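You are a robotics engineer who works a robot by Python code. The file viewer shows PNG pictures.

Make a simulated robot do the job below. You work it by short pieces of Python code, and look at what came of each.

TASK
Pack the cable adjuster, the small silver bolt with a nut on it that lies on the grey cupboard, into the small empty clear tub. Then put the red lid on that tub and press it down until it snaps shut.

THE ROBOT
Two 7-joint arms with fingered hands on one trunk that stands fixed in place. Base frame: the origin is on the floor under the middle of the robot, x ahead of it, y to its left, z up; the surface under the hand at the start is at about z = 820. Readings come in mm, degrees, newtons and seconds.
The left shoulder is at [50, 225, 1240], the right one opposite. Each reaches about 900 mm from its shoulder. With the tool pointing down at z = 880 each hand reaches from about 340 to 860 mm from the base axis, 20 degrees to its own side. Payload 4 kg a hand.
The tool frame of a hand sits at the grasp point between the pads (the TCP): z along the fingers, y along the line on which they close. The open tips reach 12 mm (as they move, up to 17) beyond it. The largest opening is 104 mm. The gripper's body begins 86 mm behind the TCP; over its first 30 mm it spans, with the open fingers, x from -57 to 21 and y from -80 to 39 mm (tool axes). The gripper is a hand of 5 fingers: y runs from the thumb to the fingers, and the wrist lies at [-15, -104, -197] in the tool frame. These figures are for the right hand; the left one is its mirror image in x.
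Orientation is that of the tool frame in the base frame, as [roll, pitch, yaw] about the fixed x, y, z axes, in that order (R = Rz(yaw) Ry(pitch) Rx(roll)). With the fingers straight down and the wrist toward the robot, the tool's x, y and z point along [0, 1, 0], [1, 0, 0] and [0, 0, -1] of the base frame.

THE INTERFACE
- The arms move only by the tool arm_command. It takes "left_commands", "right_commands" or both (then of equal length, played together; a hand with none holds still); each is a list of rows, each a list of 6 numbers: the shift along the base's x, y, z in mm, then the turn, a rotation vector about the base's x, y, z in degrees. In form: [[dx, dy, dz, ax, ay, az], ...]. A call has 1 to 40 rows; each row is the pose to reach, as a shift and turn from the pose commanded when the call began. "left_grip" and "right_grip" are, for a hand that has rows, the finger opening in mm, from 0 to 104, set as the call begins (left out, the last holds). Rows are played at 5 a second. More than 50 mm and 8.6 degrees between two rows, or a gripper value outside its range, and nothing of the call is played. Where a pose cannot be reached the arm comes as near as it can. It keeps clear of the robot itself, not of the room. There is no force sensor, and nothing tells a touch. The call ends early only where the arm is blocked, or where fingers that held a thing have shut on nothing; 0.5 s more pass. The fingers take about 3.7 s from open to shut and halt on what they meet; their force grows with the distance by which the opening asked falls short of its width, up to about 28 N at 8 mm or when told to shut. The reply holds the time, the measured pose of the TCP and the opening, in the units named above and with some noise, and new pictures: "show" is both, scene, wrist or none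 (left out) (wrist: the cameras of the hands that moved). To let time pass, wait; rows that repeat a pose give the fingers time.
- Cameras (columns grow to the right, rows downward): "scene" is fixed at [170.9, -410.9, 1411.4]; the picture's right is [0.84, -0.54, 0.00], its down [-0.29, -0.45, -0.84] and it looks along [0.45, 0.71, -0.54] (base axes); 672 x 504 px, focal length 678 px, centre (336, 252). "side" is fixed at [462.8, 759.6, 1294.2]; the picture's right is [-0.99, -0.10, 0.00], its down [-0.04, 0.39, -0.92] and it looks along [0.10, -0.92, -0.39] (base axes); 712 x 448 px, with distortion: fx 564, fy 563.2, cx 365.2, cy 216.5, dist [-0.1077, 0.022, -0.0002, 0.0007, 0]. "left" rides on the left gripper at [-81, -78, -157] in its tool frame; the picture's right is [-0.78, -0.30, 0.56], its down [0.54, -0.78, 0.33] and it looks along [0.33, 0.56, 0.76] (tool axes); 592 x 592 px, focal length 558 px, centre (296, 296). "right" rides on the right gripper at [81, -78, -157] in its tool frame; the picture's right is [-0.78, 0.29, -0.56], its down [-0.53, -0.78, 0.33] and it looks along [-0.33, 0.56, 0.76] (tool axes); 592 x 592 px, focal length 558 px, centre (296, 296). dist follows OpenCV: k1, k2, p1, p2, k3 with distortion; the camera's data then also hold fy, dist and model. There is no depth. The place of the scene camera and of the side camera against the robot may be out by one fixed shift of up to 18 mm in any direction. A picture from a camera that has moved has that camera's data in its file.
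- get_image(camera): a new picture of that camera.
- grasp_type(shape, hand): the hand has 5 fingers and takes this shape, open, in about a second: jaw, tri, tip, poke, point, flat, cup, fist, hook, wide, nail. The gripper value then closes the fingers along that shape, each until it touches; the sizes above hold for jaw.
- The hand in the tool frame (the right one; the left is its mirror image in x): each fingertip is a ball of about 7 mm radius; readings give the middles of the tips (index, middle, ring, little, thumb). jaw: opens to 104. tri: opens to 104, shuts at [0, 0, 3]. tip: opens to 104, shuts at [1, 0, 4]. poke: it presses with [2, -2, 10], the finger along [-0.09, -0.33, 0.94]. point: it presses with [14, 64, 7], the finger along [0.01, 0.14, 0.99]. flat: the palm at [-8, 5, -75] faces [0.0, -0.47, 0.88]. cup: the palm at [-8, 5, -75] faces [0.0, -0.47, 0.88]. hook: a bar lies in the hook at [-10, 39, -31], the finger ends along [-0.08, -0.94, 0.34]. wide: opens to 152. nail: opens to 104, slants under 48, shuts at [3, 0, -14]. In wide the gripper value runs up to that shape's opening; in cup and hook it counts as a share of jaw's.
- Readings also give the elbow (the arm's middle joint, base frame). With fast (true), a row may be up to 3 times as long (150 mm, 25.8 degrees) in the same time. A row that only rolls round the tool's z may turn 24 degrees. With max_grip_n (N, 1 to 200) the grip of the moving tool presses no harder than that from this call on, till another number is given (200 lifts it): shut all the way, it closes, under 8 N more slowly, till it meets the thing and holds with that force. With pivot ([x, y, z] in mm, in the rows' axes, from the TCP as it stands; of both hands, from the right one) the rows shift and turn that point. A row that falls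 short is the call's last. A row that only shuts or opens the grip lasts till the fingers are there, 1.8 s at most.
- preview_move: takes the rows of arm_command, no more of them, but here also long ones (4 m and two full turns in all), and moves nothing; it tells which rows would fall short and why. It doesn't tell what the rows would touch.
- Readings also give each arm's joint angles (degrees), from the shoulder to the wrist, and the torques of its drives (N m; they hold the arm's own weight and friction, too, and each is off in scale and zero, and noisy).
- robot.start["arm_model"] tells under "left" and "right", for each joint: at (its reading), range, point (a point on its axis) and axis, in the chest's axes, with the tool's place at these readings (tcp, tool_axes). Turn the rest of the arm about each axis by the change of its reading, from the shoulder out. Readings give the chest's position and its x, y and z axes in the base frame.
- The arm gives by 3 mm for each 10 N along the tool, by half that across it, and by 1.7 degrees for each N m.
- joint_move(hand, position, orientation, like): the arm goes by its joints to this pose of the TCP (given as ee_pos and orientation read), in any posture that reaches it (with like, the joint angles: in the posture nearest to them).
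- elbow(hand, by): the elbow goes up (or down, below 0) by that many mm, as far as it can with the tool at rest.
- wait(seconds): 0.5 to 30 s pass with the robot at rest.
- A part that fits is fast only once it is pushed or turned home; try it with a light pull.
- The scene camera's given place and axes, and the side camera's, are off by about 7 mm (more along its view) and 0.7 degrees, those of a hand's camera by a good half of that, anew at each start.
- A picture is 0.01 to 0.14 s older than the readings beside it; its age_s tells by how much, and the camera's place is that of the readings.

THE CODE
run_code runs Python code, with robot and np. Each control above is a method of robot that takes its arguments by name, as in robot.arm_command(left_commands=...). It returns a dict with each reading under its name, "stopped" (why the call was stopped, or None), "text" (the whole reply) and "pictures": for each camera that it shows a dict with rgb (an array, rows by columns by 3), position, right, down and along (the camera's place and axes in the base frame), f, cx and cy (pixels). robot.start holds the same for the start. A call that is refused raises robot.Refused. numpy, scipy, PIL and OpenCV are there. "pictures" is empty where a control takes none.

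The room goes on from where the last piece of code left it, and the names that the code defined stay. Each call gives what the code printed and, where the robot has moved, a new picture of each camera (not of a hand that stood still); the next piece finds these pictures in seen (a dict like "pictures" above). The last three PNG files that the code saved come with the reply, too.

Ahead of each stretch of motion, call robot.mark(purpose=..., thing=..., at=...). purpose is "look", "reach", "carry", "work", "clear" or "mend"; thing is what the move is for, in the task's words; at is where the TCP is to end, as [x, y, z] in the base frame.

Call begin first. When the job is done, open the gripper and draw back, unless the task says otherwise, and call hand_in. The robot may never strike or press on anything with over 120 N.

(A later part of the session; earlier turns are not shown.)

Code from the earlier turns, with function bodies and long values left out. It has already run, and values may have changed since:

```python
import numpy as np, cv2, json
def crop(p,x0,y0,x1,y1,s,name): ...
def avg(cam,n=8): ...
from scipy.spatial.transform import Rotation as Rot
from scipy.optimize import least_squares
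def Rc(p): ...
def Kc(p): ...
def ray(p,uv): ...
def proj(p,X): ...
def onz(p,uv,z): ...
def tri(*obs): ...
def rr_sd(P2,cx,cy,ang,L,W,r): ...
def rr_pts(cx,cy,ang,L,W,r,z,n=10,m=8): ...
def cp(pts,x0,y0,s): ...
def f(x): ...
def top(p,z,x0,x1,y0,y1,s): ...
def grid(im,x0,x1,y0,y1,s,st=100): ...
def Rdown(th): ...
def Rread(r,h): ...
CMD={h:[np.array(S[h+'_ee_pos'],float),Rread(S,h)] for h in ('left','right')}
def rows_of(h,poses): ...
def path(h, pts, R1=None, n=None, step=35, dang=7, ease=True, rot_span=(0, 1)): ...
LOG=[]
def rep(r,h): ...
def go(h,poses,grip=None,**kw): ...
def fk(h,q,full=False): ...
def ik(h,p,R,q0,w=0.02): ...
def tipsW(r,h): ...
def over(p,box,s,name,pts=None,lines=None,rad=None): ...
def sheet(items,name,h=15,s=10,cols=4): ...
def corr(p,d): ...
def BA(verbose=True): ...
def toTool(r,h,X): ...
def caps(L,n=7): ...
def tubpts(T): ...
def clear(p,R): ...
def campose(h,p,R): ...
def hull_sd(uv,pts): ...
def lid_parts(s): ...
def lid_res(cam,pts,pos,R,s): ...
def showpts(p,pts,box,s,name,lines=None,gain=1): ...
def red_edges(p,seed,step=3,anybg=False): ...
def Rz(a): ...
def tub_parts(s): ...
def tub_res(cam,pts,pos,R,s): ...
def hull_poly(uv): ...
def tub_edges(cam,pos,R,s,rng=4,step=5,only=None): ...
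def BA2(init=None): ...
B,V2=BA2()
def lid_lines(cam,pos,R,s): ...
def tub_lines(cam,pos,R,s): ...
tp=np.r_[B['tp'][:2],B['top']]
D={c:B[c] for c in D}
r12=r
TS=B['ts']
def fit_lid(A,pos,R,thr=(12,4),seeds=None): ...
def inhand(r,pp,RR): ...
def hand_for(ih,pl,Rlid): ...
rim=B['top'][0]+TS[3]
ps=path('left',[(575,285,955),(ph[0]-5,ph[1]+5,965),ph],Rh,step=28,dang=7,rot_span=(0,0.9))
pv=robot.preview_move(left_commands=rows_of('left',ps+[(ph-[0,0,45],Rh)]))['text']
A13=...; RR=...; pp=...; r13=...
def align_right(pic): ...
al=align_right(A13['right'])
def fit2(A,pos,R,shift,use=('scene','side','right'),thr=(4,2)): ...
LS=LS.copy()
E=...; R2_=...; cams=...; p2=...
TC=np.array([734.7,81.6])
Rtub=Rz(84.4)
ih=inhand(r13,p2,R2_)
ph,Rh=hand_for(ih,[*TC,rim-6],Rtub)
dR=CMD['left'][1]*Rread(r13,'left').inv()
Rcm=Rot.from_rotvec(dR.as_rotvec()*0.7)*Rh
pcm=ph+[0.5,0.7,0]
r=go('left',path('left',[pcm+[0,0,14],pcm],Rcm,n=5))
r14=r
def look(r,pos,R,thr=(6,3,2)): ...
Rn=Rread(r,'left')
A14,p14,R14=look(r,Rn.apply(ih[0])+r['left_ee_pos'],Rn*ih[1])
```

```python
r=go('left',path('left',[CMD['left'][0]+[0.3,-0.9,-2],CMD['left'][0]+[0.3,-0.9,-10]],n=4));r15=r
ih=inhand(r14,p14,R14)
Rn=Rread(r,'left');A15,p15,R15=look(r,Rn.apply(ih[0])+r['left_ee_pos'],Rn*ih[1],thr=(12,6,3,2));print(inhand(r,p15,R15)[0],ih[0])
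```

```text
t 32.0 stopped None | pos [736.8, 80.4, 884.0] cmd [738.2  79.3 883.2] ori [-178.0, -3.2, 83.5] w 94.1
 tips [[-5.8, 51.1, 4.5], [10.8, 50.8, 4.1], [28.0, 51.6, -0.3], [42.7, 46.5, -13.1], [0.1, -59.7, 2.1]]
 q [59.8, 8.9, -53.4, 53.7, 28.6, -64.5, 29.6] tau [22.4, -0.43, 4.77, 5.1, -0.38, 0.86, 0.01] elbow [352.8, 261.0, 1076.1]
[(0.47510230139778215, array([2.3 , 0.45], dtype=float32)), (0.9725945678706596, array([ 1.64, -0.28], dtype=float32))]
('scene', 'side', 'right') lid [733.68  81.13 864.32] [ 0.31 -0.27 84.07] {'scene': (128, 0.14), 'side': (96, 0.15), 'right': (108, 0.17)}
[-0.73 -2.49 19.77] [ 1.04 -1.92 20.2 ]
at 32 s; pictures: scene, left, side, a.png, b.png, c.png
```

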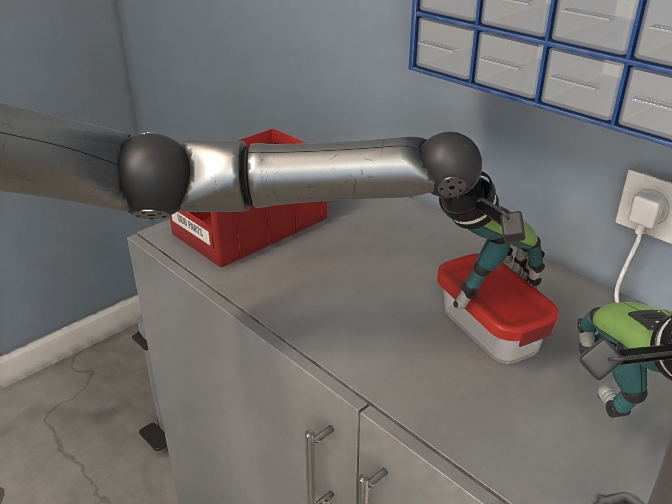

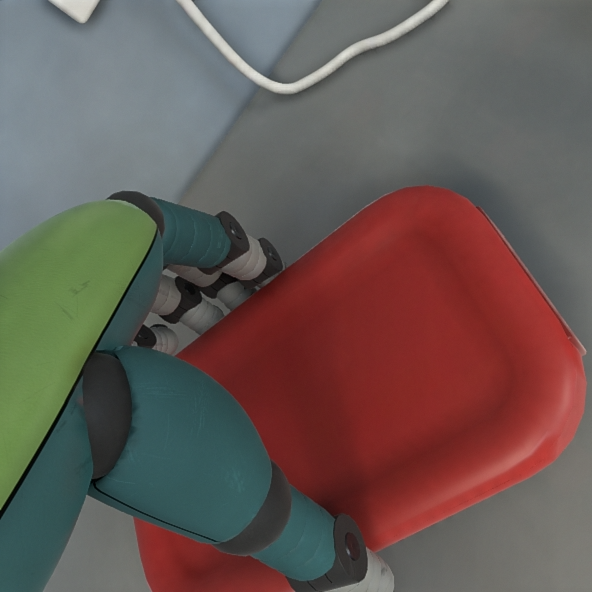

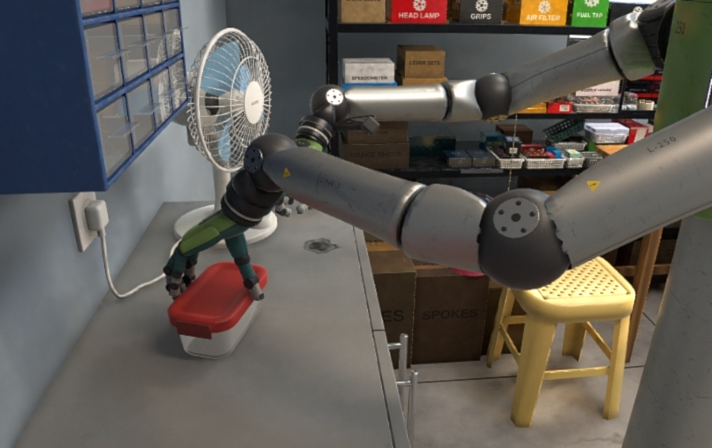

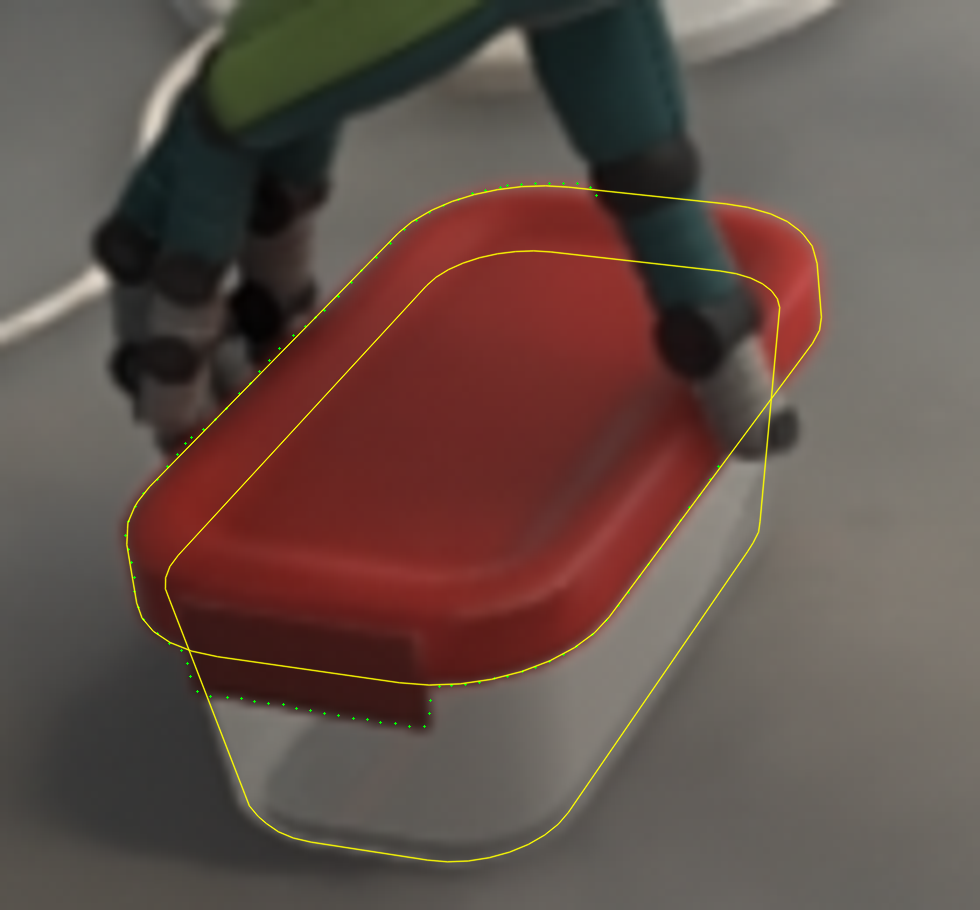

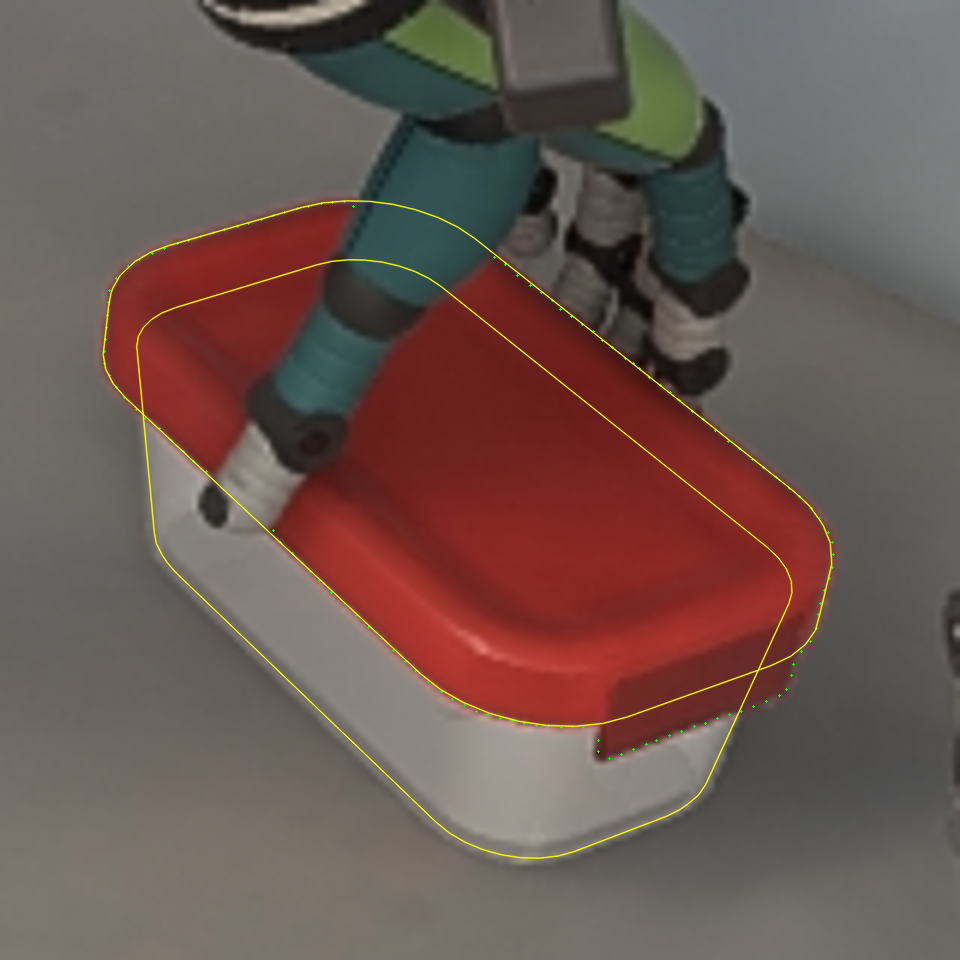

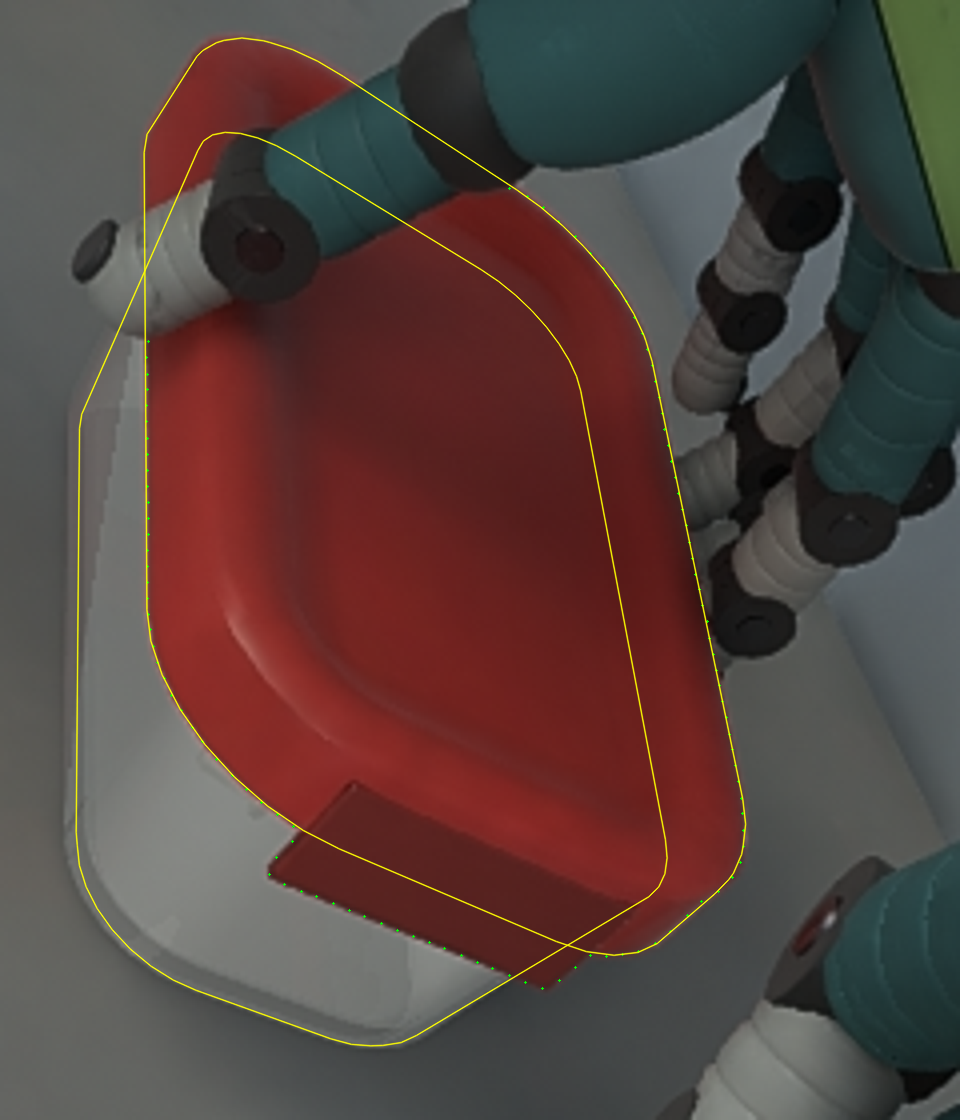

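```python
r=go('left',path('left',[CMD['left'][0]+[0.3,0,-6]],n=3));r16=r
A16,p16,R16=look(r,p15-[0,0,3],R15,thr=(12,6,3,2));print(inhand(r,p16,R16)[0],ih[0])
def force(r,ref,h='left'):
    p,R,pts,axs=fk(h,np.array(r[h+'_joint angles']),True)
    J=np.cross(axs,(p-pts)/1000);dt=np.array(r[h+'_joint torques'])-ref
    w=1/np.array([.6,.6,.4,.3,.1,.1,.1])
    return -np.linalg.lstsq(J*w[:,None],dt*w,rcond=None)[0]
ref=np.mean([r13['left_joint torques'],r14['left_joint torques']],0)
print('F',force(r15,ref),force(r16,ref))
```

```text
t 33.1 stopped None | pos [738.5, 78.3, 881.9] cmd [738.5  79.3 877.2] ori [-178.0, -3.1, 83.5] w 93.4
 tips [[-5.7, 49.9, 4.5], [11.1, 49.8, 3.7], [28.1, 49.8, 0.4], [42.7, 46.5, -13.1], [0.5, -60.8, 0.7]]
 q [59.8, 8.6, -53.3, 53.0, 28.5, -63.9, 29.4] tau [18.17, -0.49, 3.05, 2.98, -0.09, 0.39, -0.07] elbow [358.8, 259.5, 1077.8]
[(0.484366815110344, array([ 1.72, -0.22], dtype=float32)), (0.9700629452589703, array([ 1.03, -0.77], dtype=float32))]
('scene', 'side', 'right') lid [734.33  81.38 863.68] [ 0.51  0.13 83.99] {'scene': (125, 0.16), 'side': (94, 0.15), 'right': (107, 0.17)}
[ 1.6  -3.85 18.48] [ 1.04 -1.92 20.2 ]
F [-0.15  0.3   0.48] [-0.77  0.67  7.63]
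at 33 s; pictures: scene, side, a.png, b.png, c.png
```

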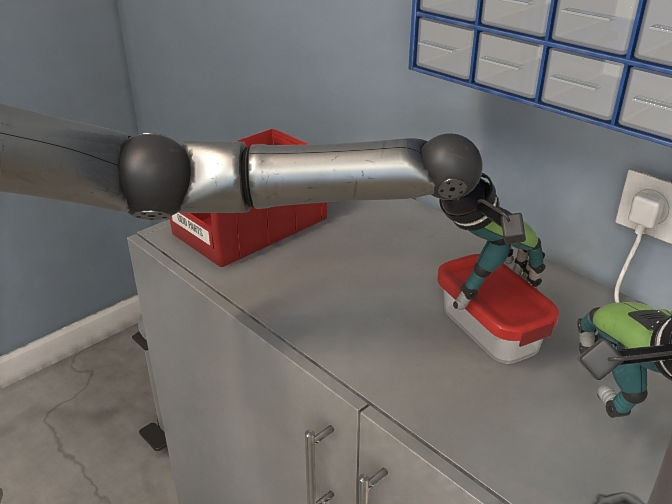

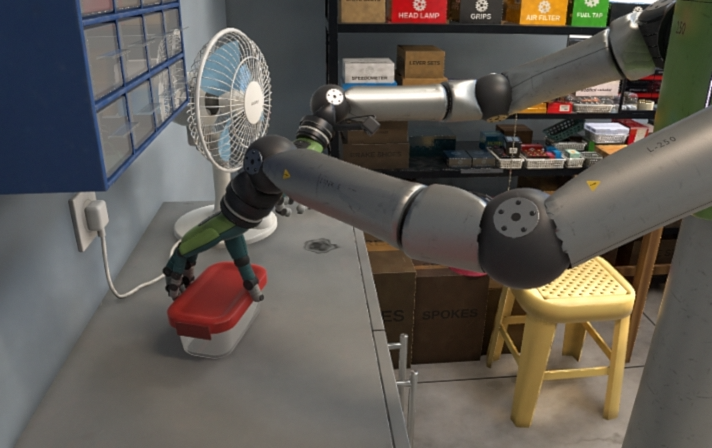

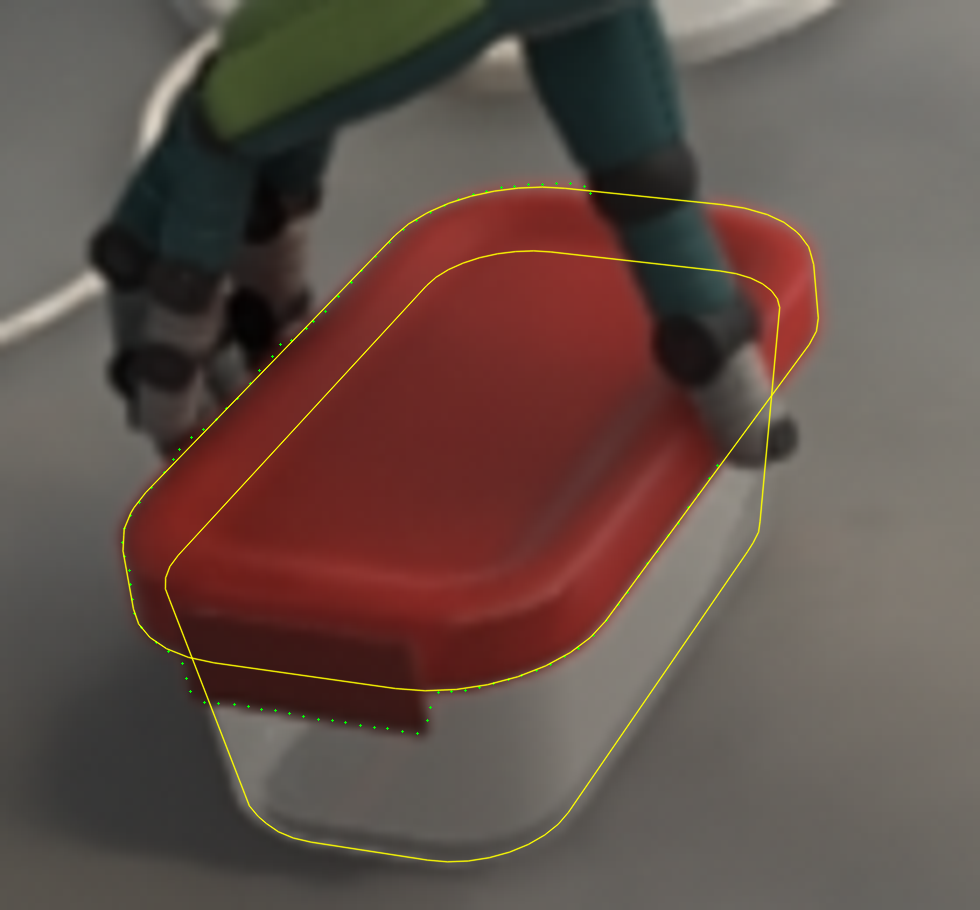

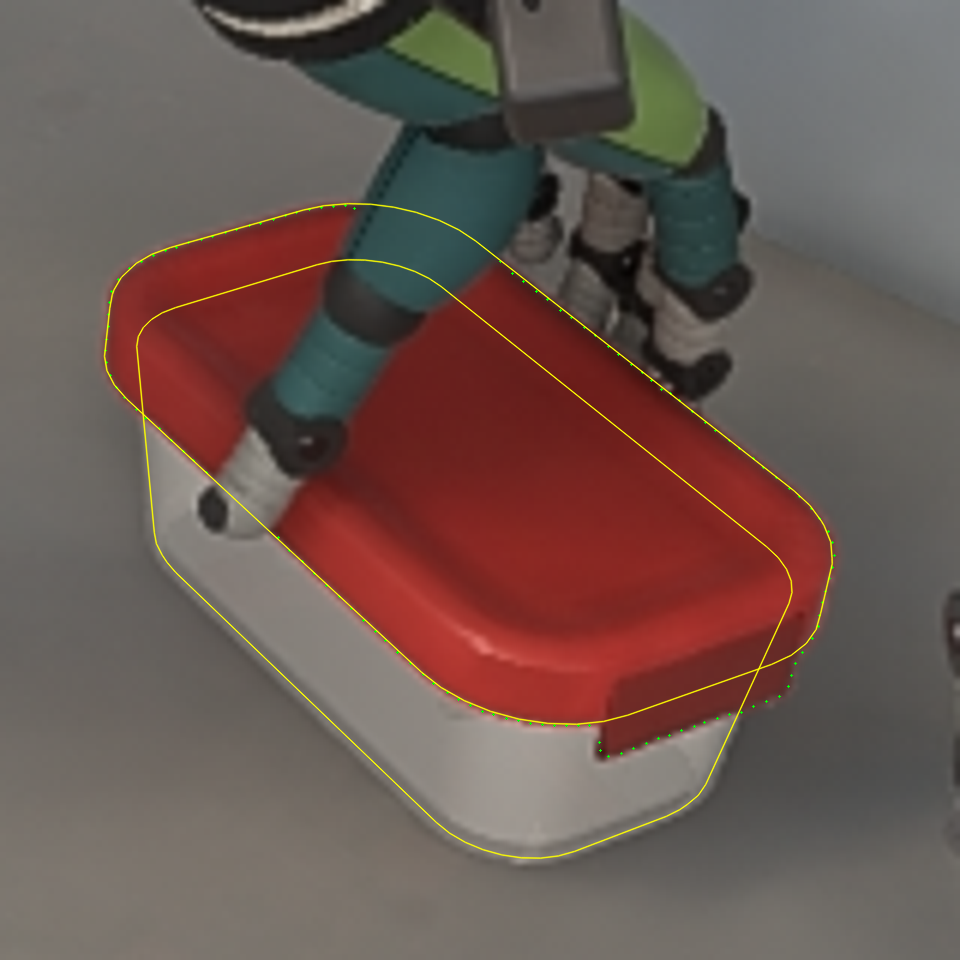

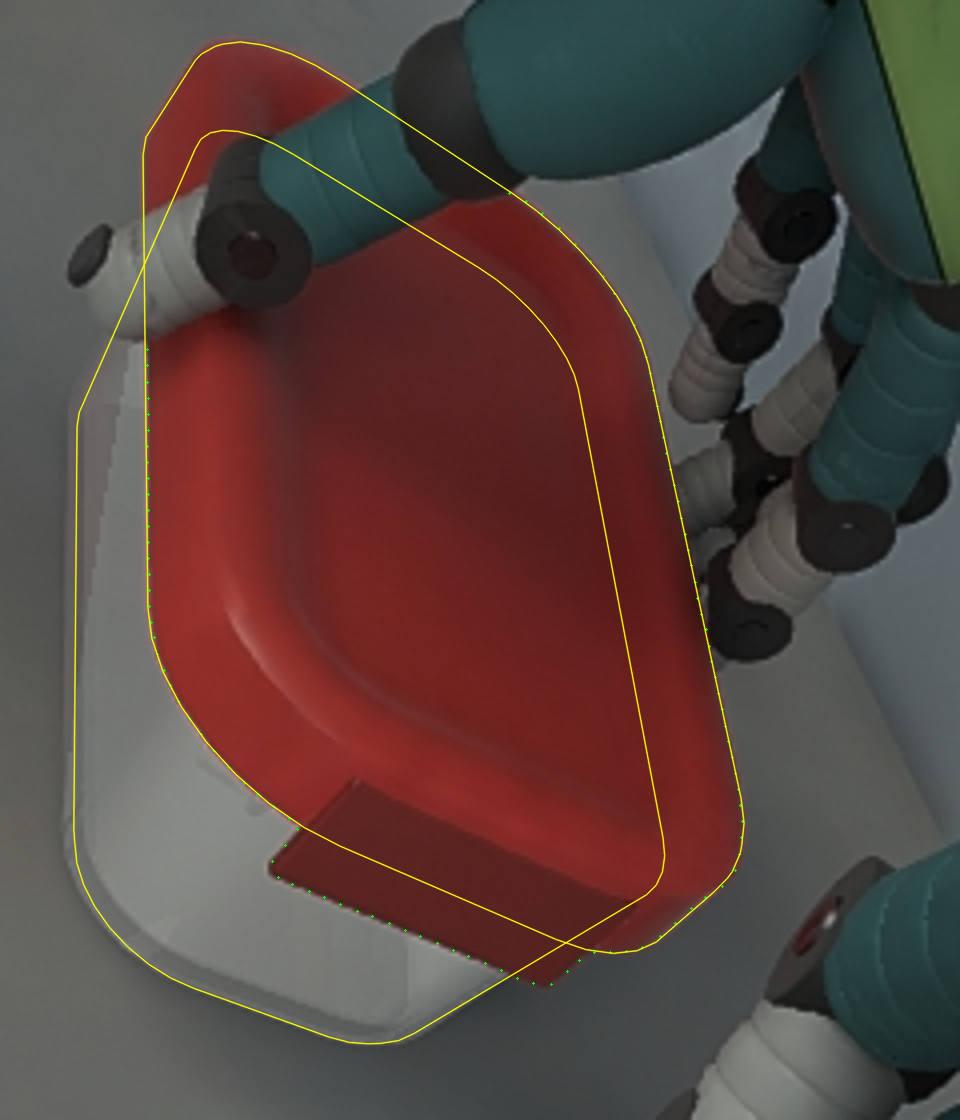

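```python
robot.mark(purpose='clear',thing='red lid',at=[735,80,908])
p0=CMD['left'][0]+[-1.5,0,4]
r=go('left',[(p0,CMD['left'][1])]*2,grip=109)
if r['left_gripper_width']<104:
    r=robot.wait(seconds=0.5);rep(r,'left')
Rpr=Rdown(-5.6)
pc=np.array([735.2,80.6,908])
r=go('left',path('left',[pc],Rpr,n=3))
robot.mark(purpose='reach',thing='red lid',at=[735,80.6,900])
r=go('left',[(pc,Rpr)],grip=56,max_grip_n=200);r17=r
A17,p17,R17=look(r,p16,R16)
```

```text
t 33.9 stopped None | pos [737.4, 78.5, 881.8] cmd [737.   79.3 881.2] ori [-177.9, -3.1, 83.6] w 101.1
 tips [[-6.5, 53.8, 4.0], [10.5, 53.8, 3.1], [28.2, 54.4, 0.1], [42.8, 49.6, -15.0], [0.3, -62.6, 0.2]]
 q [59.6, 8.8, -53.4, 53.4, 28.5, -64.2, 29.5] tau [22.29, -0.06, 5.02, 4.66, -0.29, 0.68, -0.07] elbow [358.0, 260.9, 1074.0]
t 34.4 stopped None | pos [737.5, 78.7, 881.8] cmd [737.   79.3 881.2] ori [-177.8, -3.0, 83.5] w 108.3
 tips [[-6.2, 61.4, 1.5], [10.3, 61.3, 2.8], [28.0, 62.3, -1.4], [42.1, 57.0, -18.8], [-0.4, -62.4, 0.2]]
 q [59.7, 8.8, -53.3, 53.4, 28.5, -64.2, 29.5] tau [23.09, -0.34, 4.81, 5.02, -0.37, 0.79, -0.04] elbow [356.7, 263.5, 1074.5]
t 35.2 stopped None | pos [733.3, 80.6, 907.5] cmd [735.2  80.6 908. ] ori [180.0, -0.3, 84.6] w 109.2
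 tips [[-6.2, 61.4, 1.5], [11.8, 62.7, 1.8], [28.0, 62.3, -1.4], [43.8, 58.9, -20.8], [-0.4, -62.4, 0.2]]
 q [58.9, 11.5, -51.4, 60.1, 28.7, -66.1, 32.0] tau [23.14, -0.27, 5.58, 4.84, -0.33, 0.74, -0.11] elbow [352.1, 275.9, 1070.8]
t 36.9 stopped None | pos [733.5, 80.5, 907.7] cmd [735.2  80.6 908. ] ori [180.0, -0.2, 84.6] w 55.2
 tips [[-5.4, 34.5, 3.4], [11.0, 34.4, 3.9], [27.8, 35.8, -0.8], [42.8, 37.5, -11.7], [-0.7, -35.8, 3.4]]
 q [59.0, 11.4, -51.3, 59.9, 28.8, -66.1, 31.9] tau [22.3, 0.34, 5.33, 5.01, -0.39, 0.83, -0.08] elbow [352.1, 275.9, 1070.8]
[(0.5006268844692386, array([-0.79, -1.01], dtype=float32)), (0.9696369899455493, array([ 0.79, -0.84], dtype=float32))]
('scene', 'side', 'right') lid [733.07  81.34 863.95] [ 0.65  0.05 84.12] {'scene': (127, 0.12), 'side': (108, 0.15), 'right': (131, 0.21)}
at 37 s; pictures: scene, left, side, a.png, b.png, c.png
```

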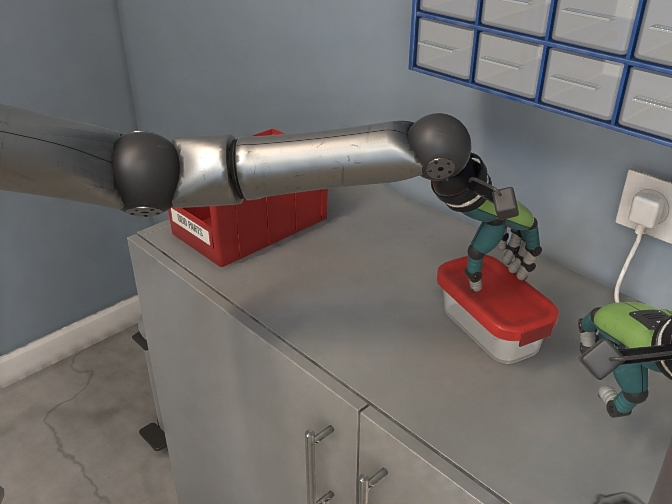

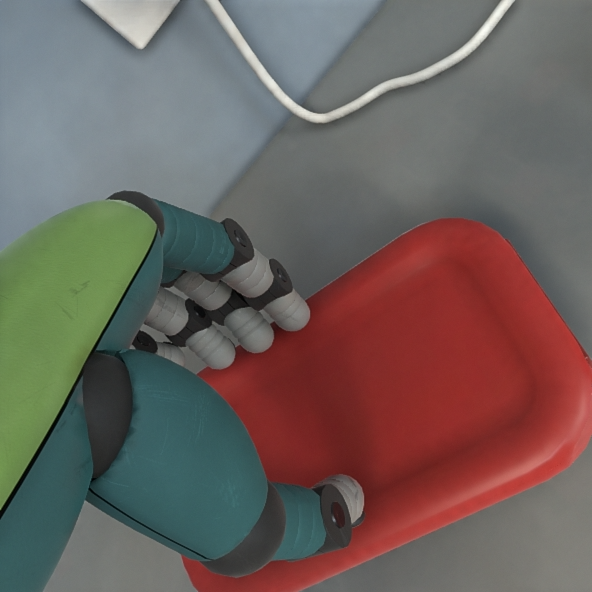

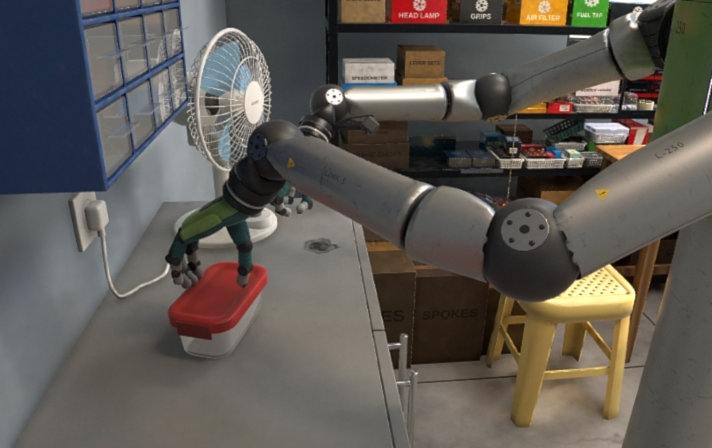

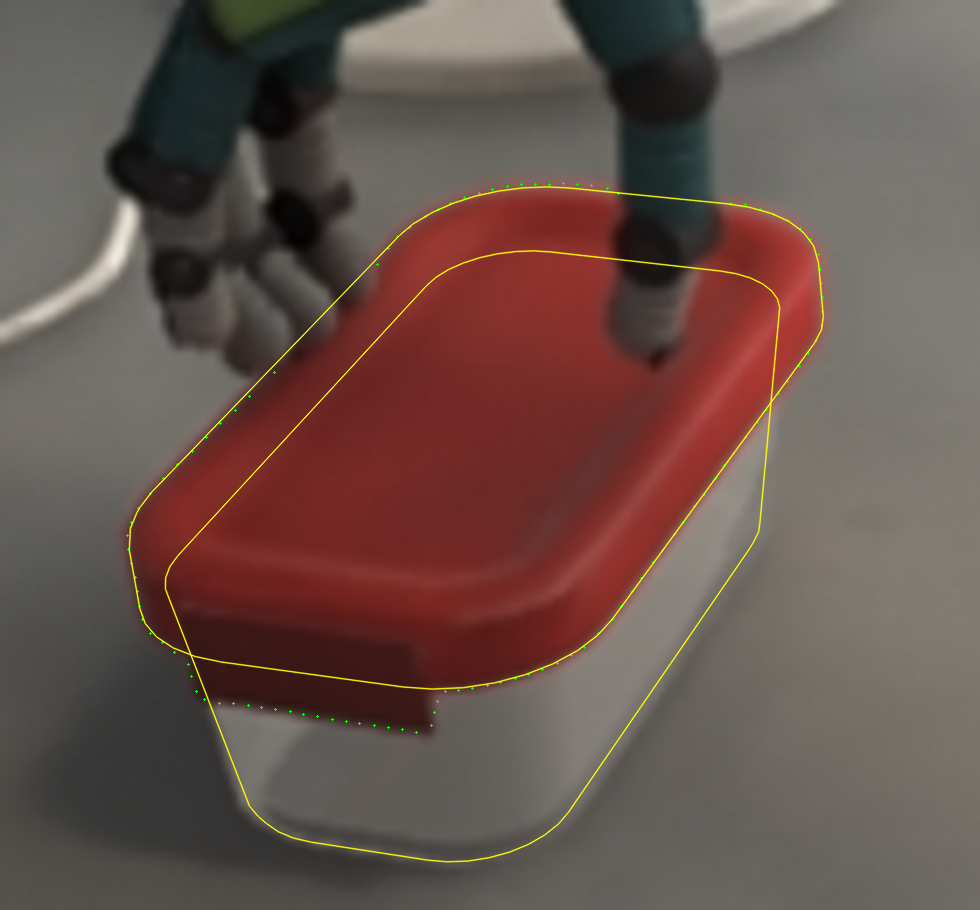

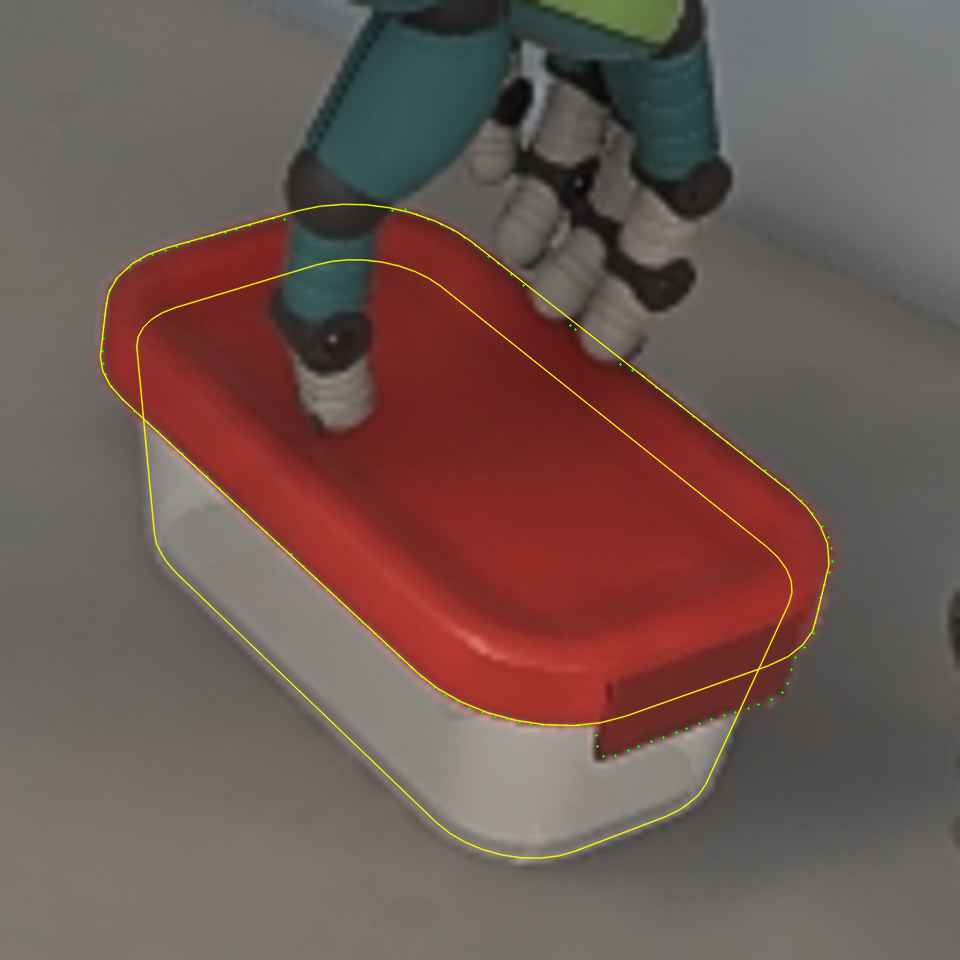

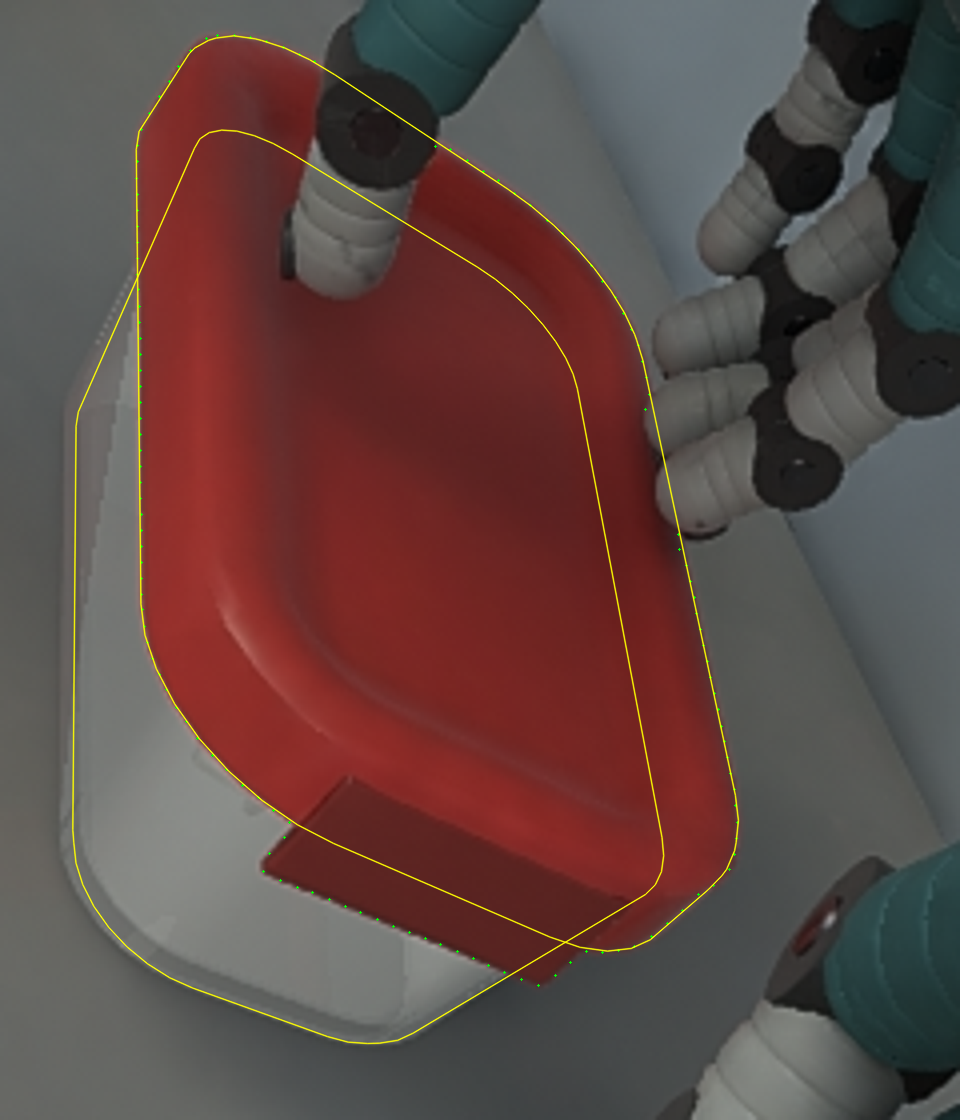

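```python
ref=np.mean([LOG[-1]['left_joint torques'],LOG[-2]['left_joint torques'],r14['left_joint torques']],0)
robot.mark(purpose='work',thing='red lid',at=[734,80.6,890])
r=go('left',[(np.array([734.7,80.6,z]),Rpr) for z in (903,898,893,888,884)]);r18=r
print('F',force(r,ref))
A18,p18,R18=look(r,p17-[0,0,2],R17,thr=(10,6,3,2))
```

```text
t 38.4 stopped None | pos [736.8, 78.5, 898.7] cmd [734.7  80.6 884. ] ori [179.6, 0.1, 84.7] w 55.7
 tips [[-4.8, 33.8, 4.0], [11.0, 33.8, 4.4], [27.8, 35.8, -0.8], [42.8, 37.5, -11.7], [-0.5, -37.5, 2.3]]
 q [58.5, 10.7, -51.2, 58.0, 28.4, -64.1, 31.6] tau [7.56, 0.02, -0.65, -1.18, 0.4, -0.46, -0.18] elbow [353.8, 275.9, 1067.6]
F [-4.67  2.85 24.2 ]
[(0.4854136366349546, array([0.18, 0.68], dtype=float32)), (0.9872134195530634, array([0.36, 0.4 ], dtype=float32))]
('scene', 'side', 'right') lid [733.94  81.26 862.69] [ 0.53 -0.06 84.03] {'scene': (116, 0.22), 'side': (104, 0.22), 'right': (125, 0.26)}
at 38 s; pictures: scene, left, side, a.png, b.png, c.png
```

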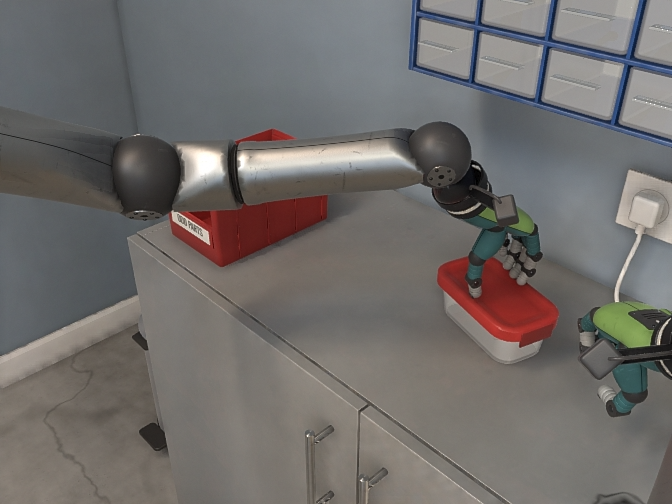

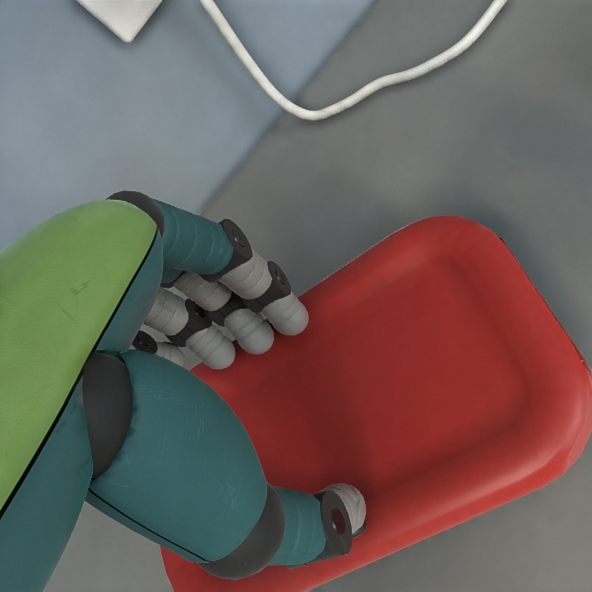

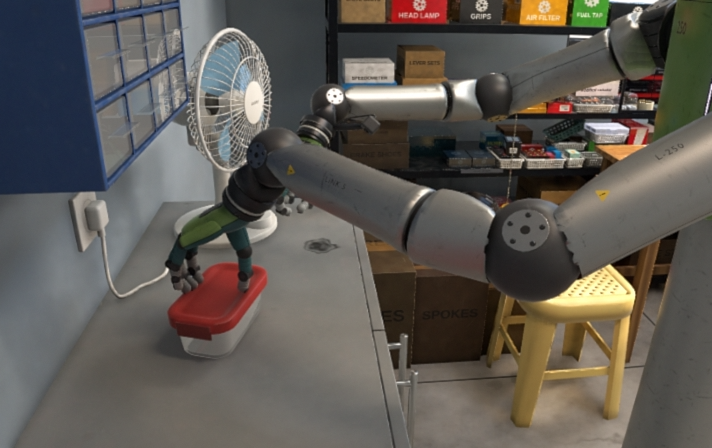

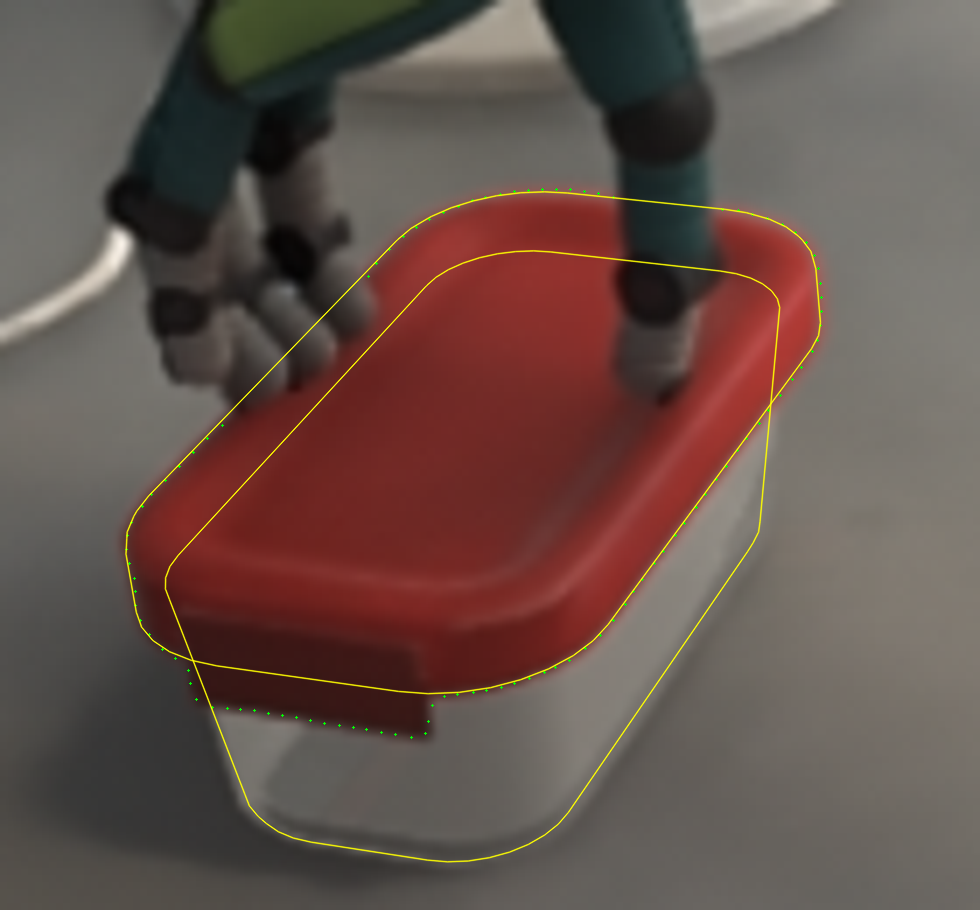

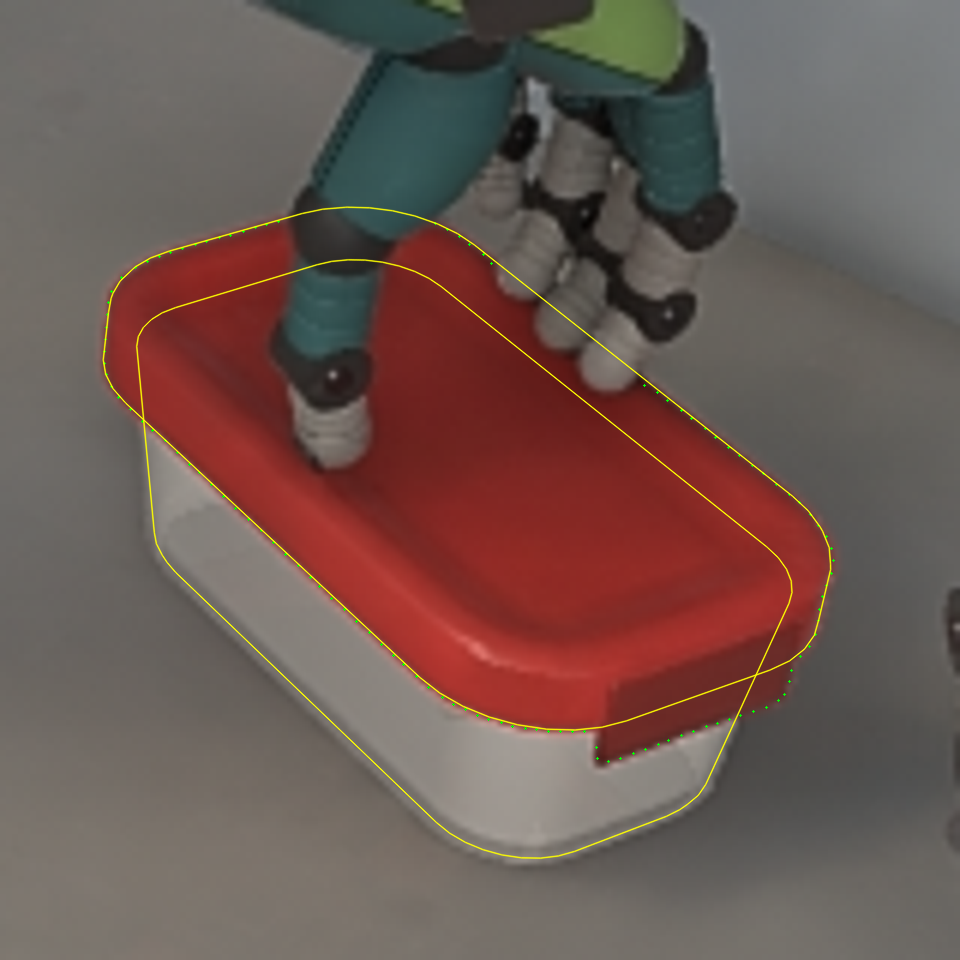

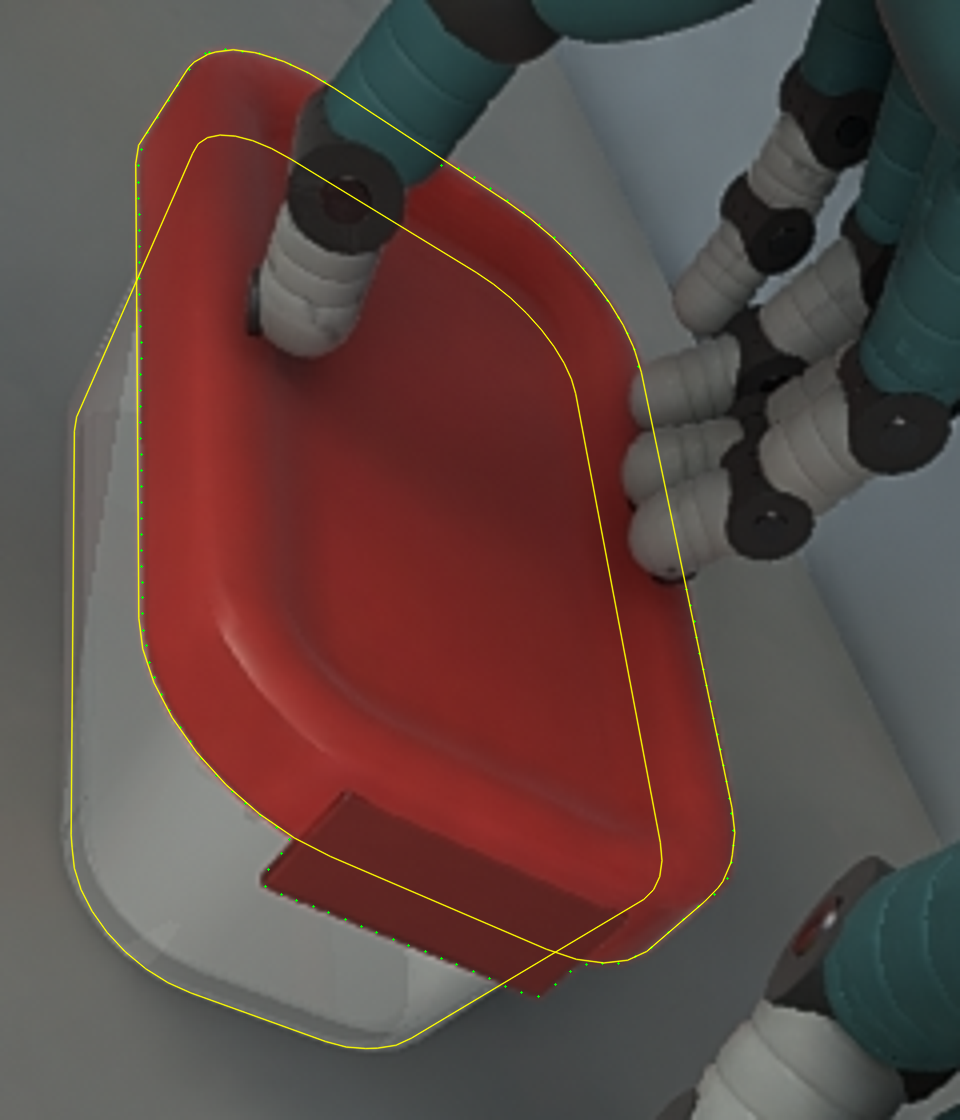

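```python
r=go('left',path('left',[(732.2,82.1,874.5)],n=3));r19=r
print('F',force(r,ref))
A19,p19,R19=look(r,p18-[0,0,2],R18,thr=(10,6,3,2))
```

```text
t 39.5 stopped None | pos [734.2, 78.7, 899.8] cmd [732.2  82.1 874.5] ori [179.7, 0.5, 84.3] w 56.2
 tips [[-5.9, 36.2, 4.6], [11.4, 35.0, 4.6], [27.8, 35.8, -0.8], [42.8, 37.5, -11.7], [1.0, -36.1, 2.1]]
 q [58.3, 10.9, -50.9, 58.3, 28.7, -64.1, 31.4] tau [-2.38, 1.63, -4.23, -5.75, 0.58, -1.58, -0.38] elbow [350.4, 276.7, 1067.1]
F [-7.17  2.78 39.53]
[(0.48515141474133255, array([0.53, 1.27], dtype=float32)), (0.9776086281508762, array([0.01, 0.81], dtype=float32))]
('scene', 'side', 'right') lid [734.1   81.12 862.66] [ 0.28  0.03 84.05] {'scene': (116, 0.22), 'side': (104, 0.2), 'right': (123, 0.28)}
at 39 s; pictures: scene, side, a.png, b.png, c.png
```

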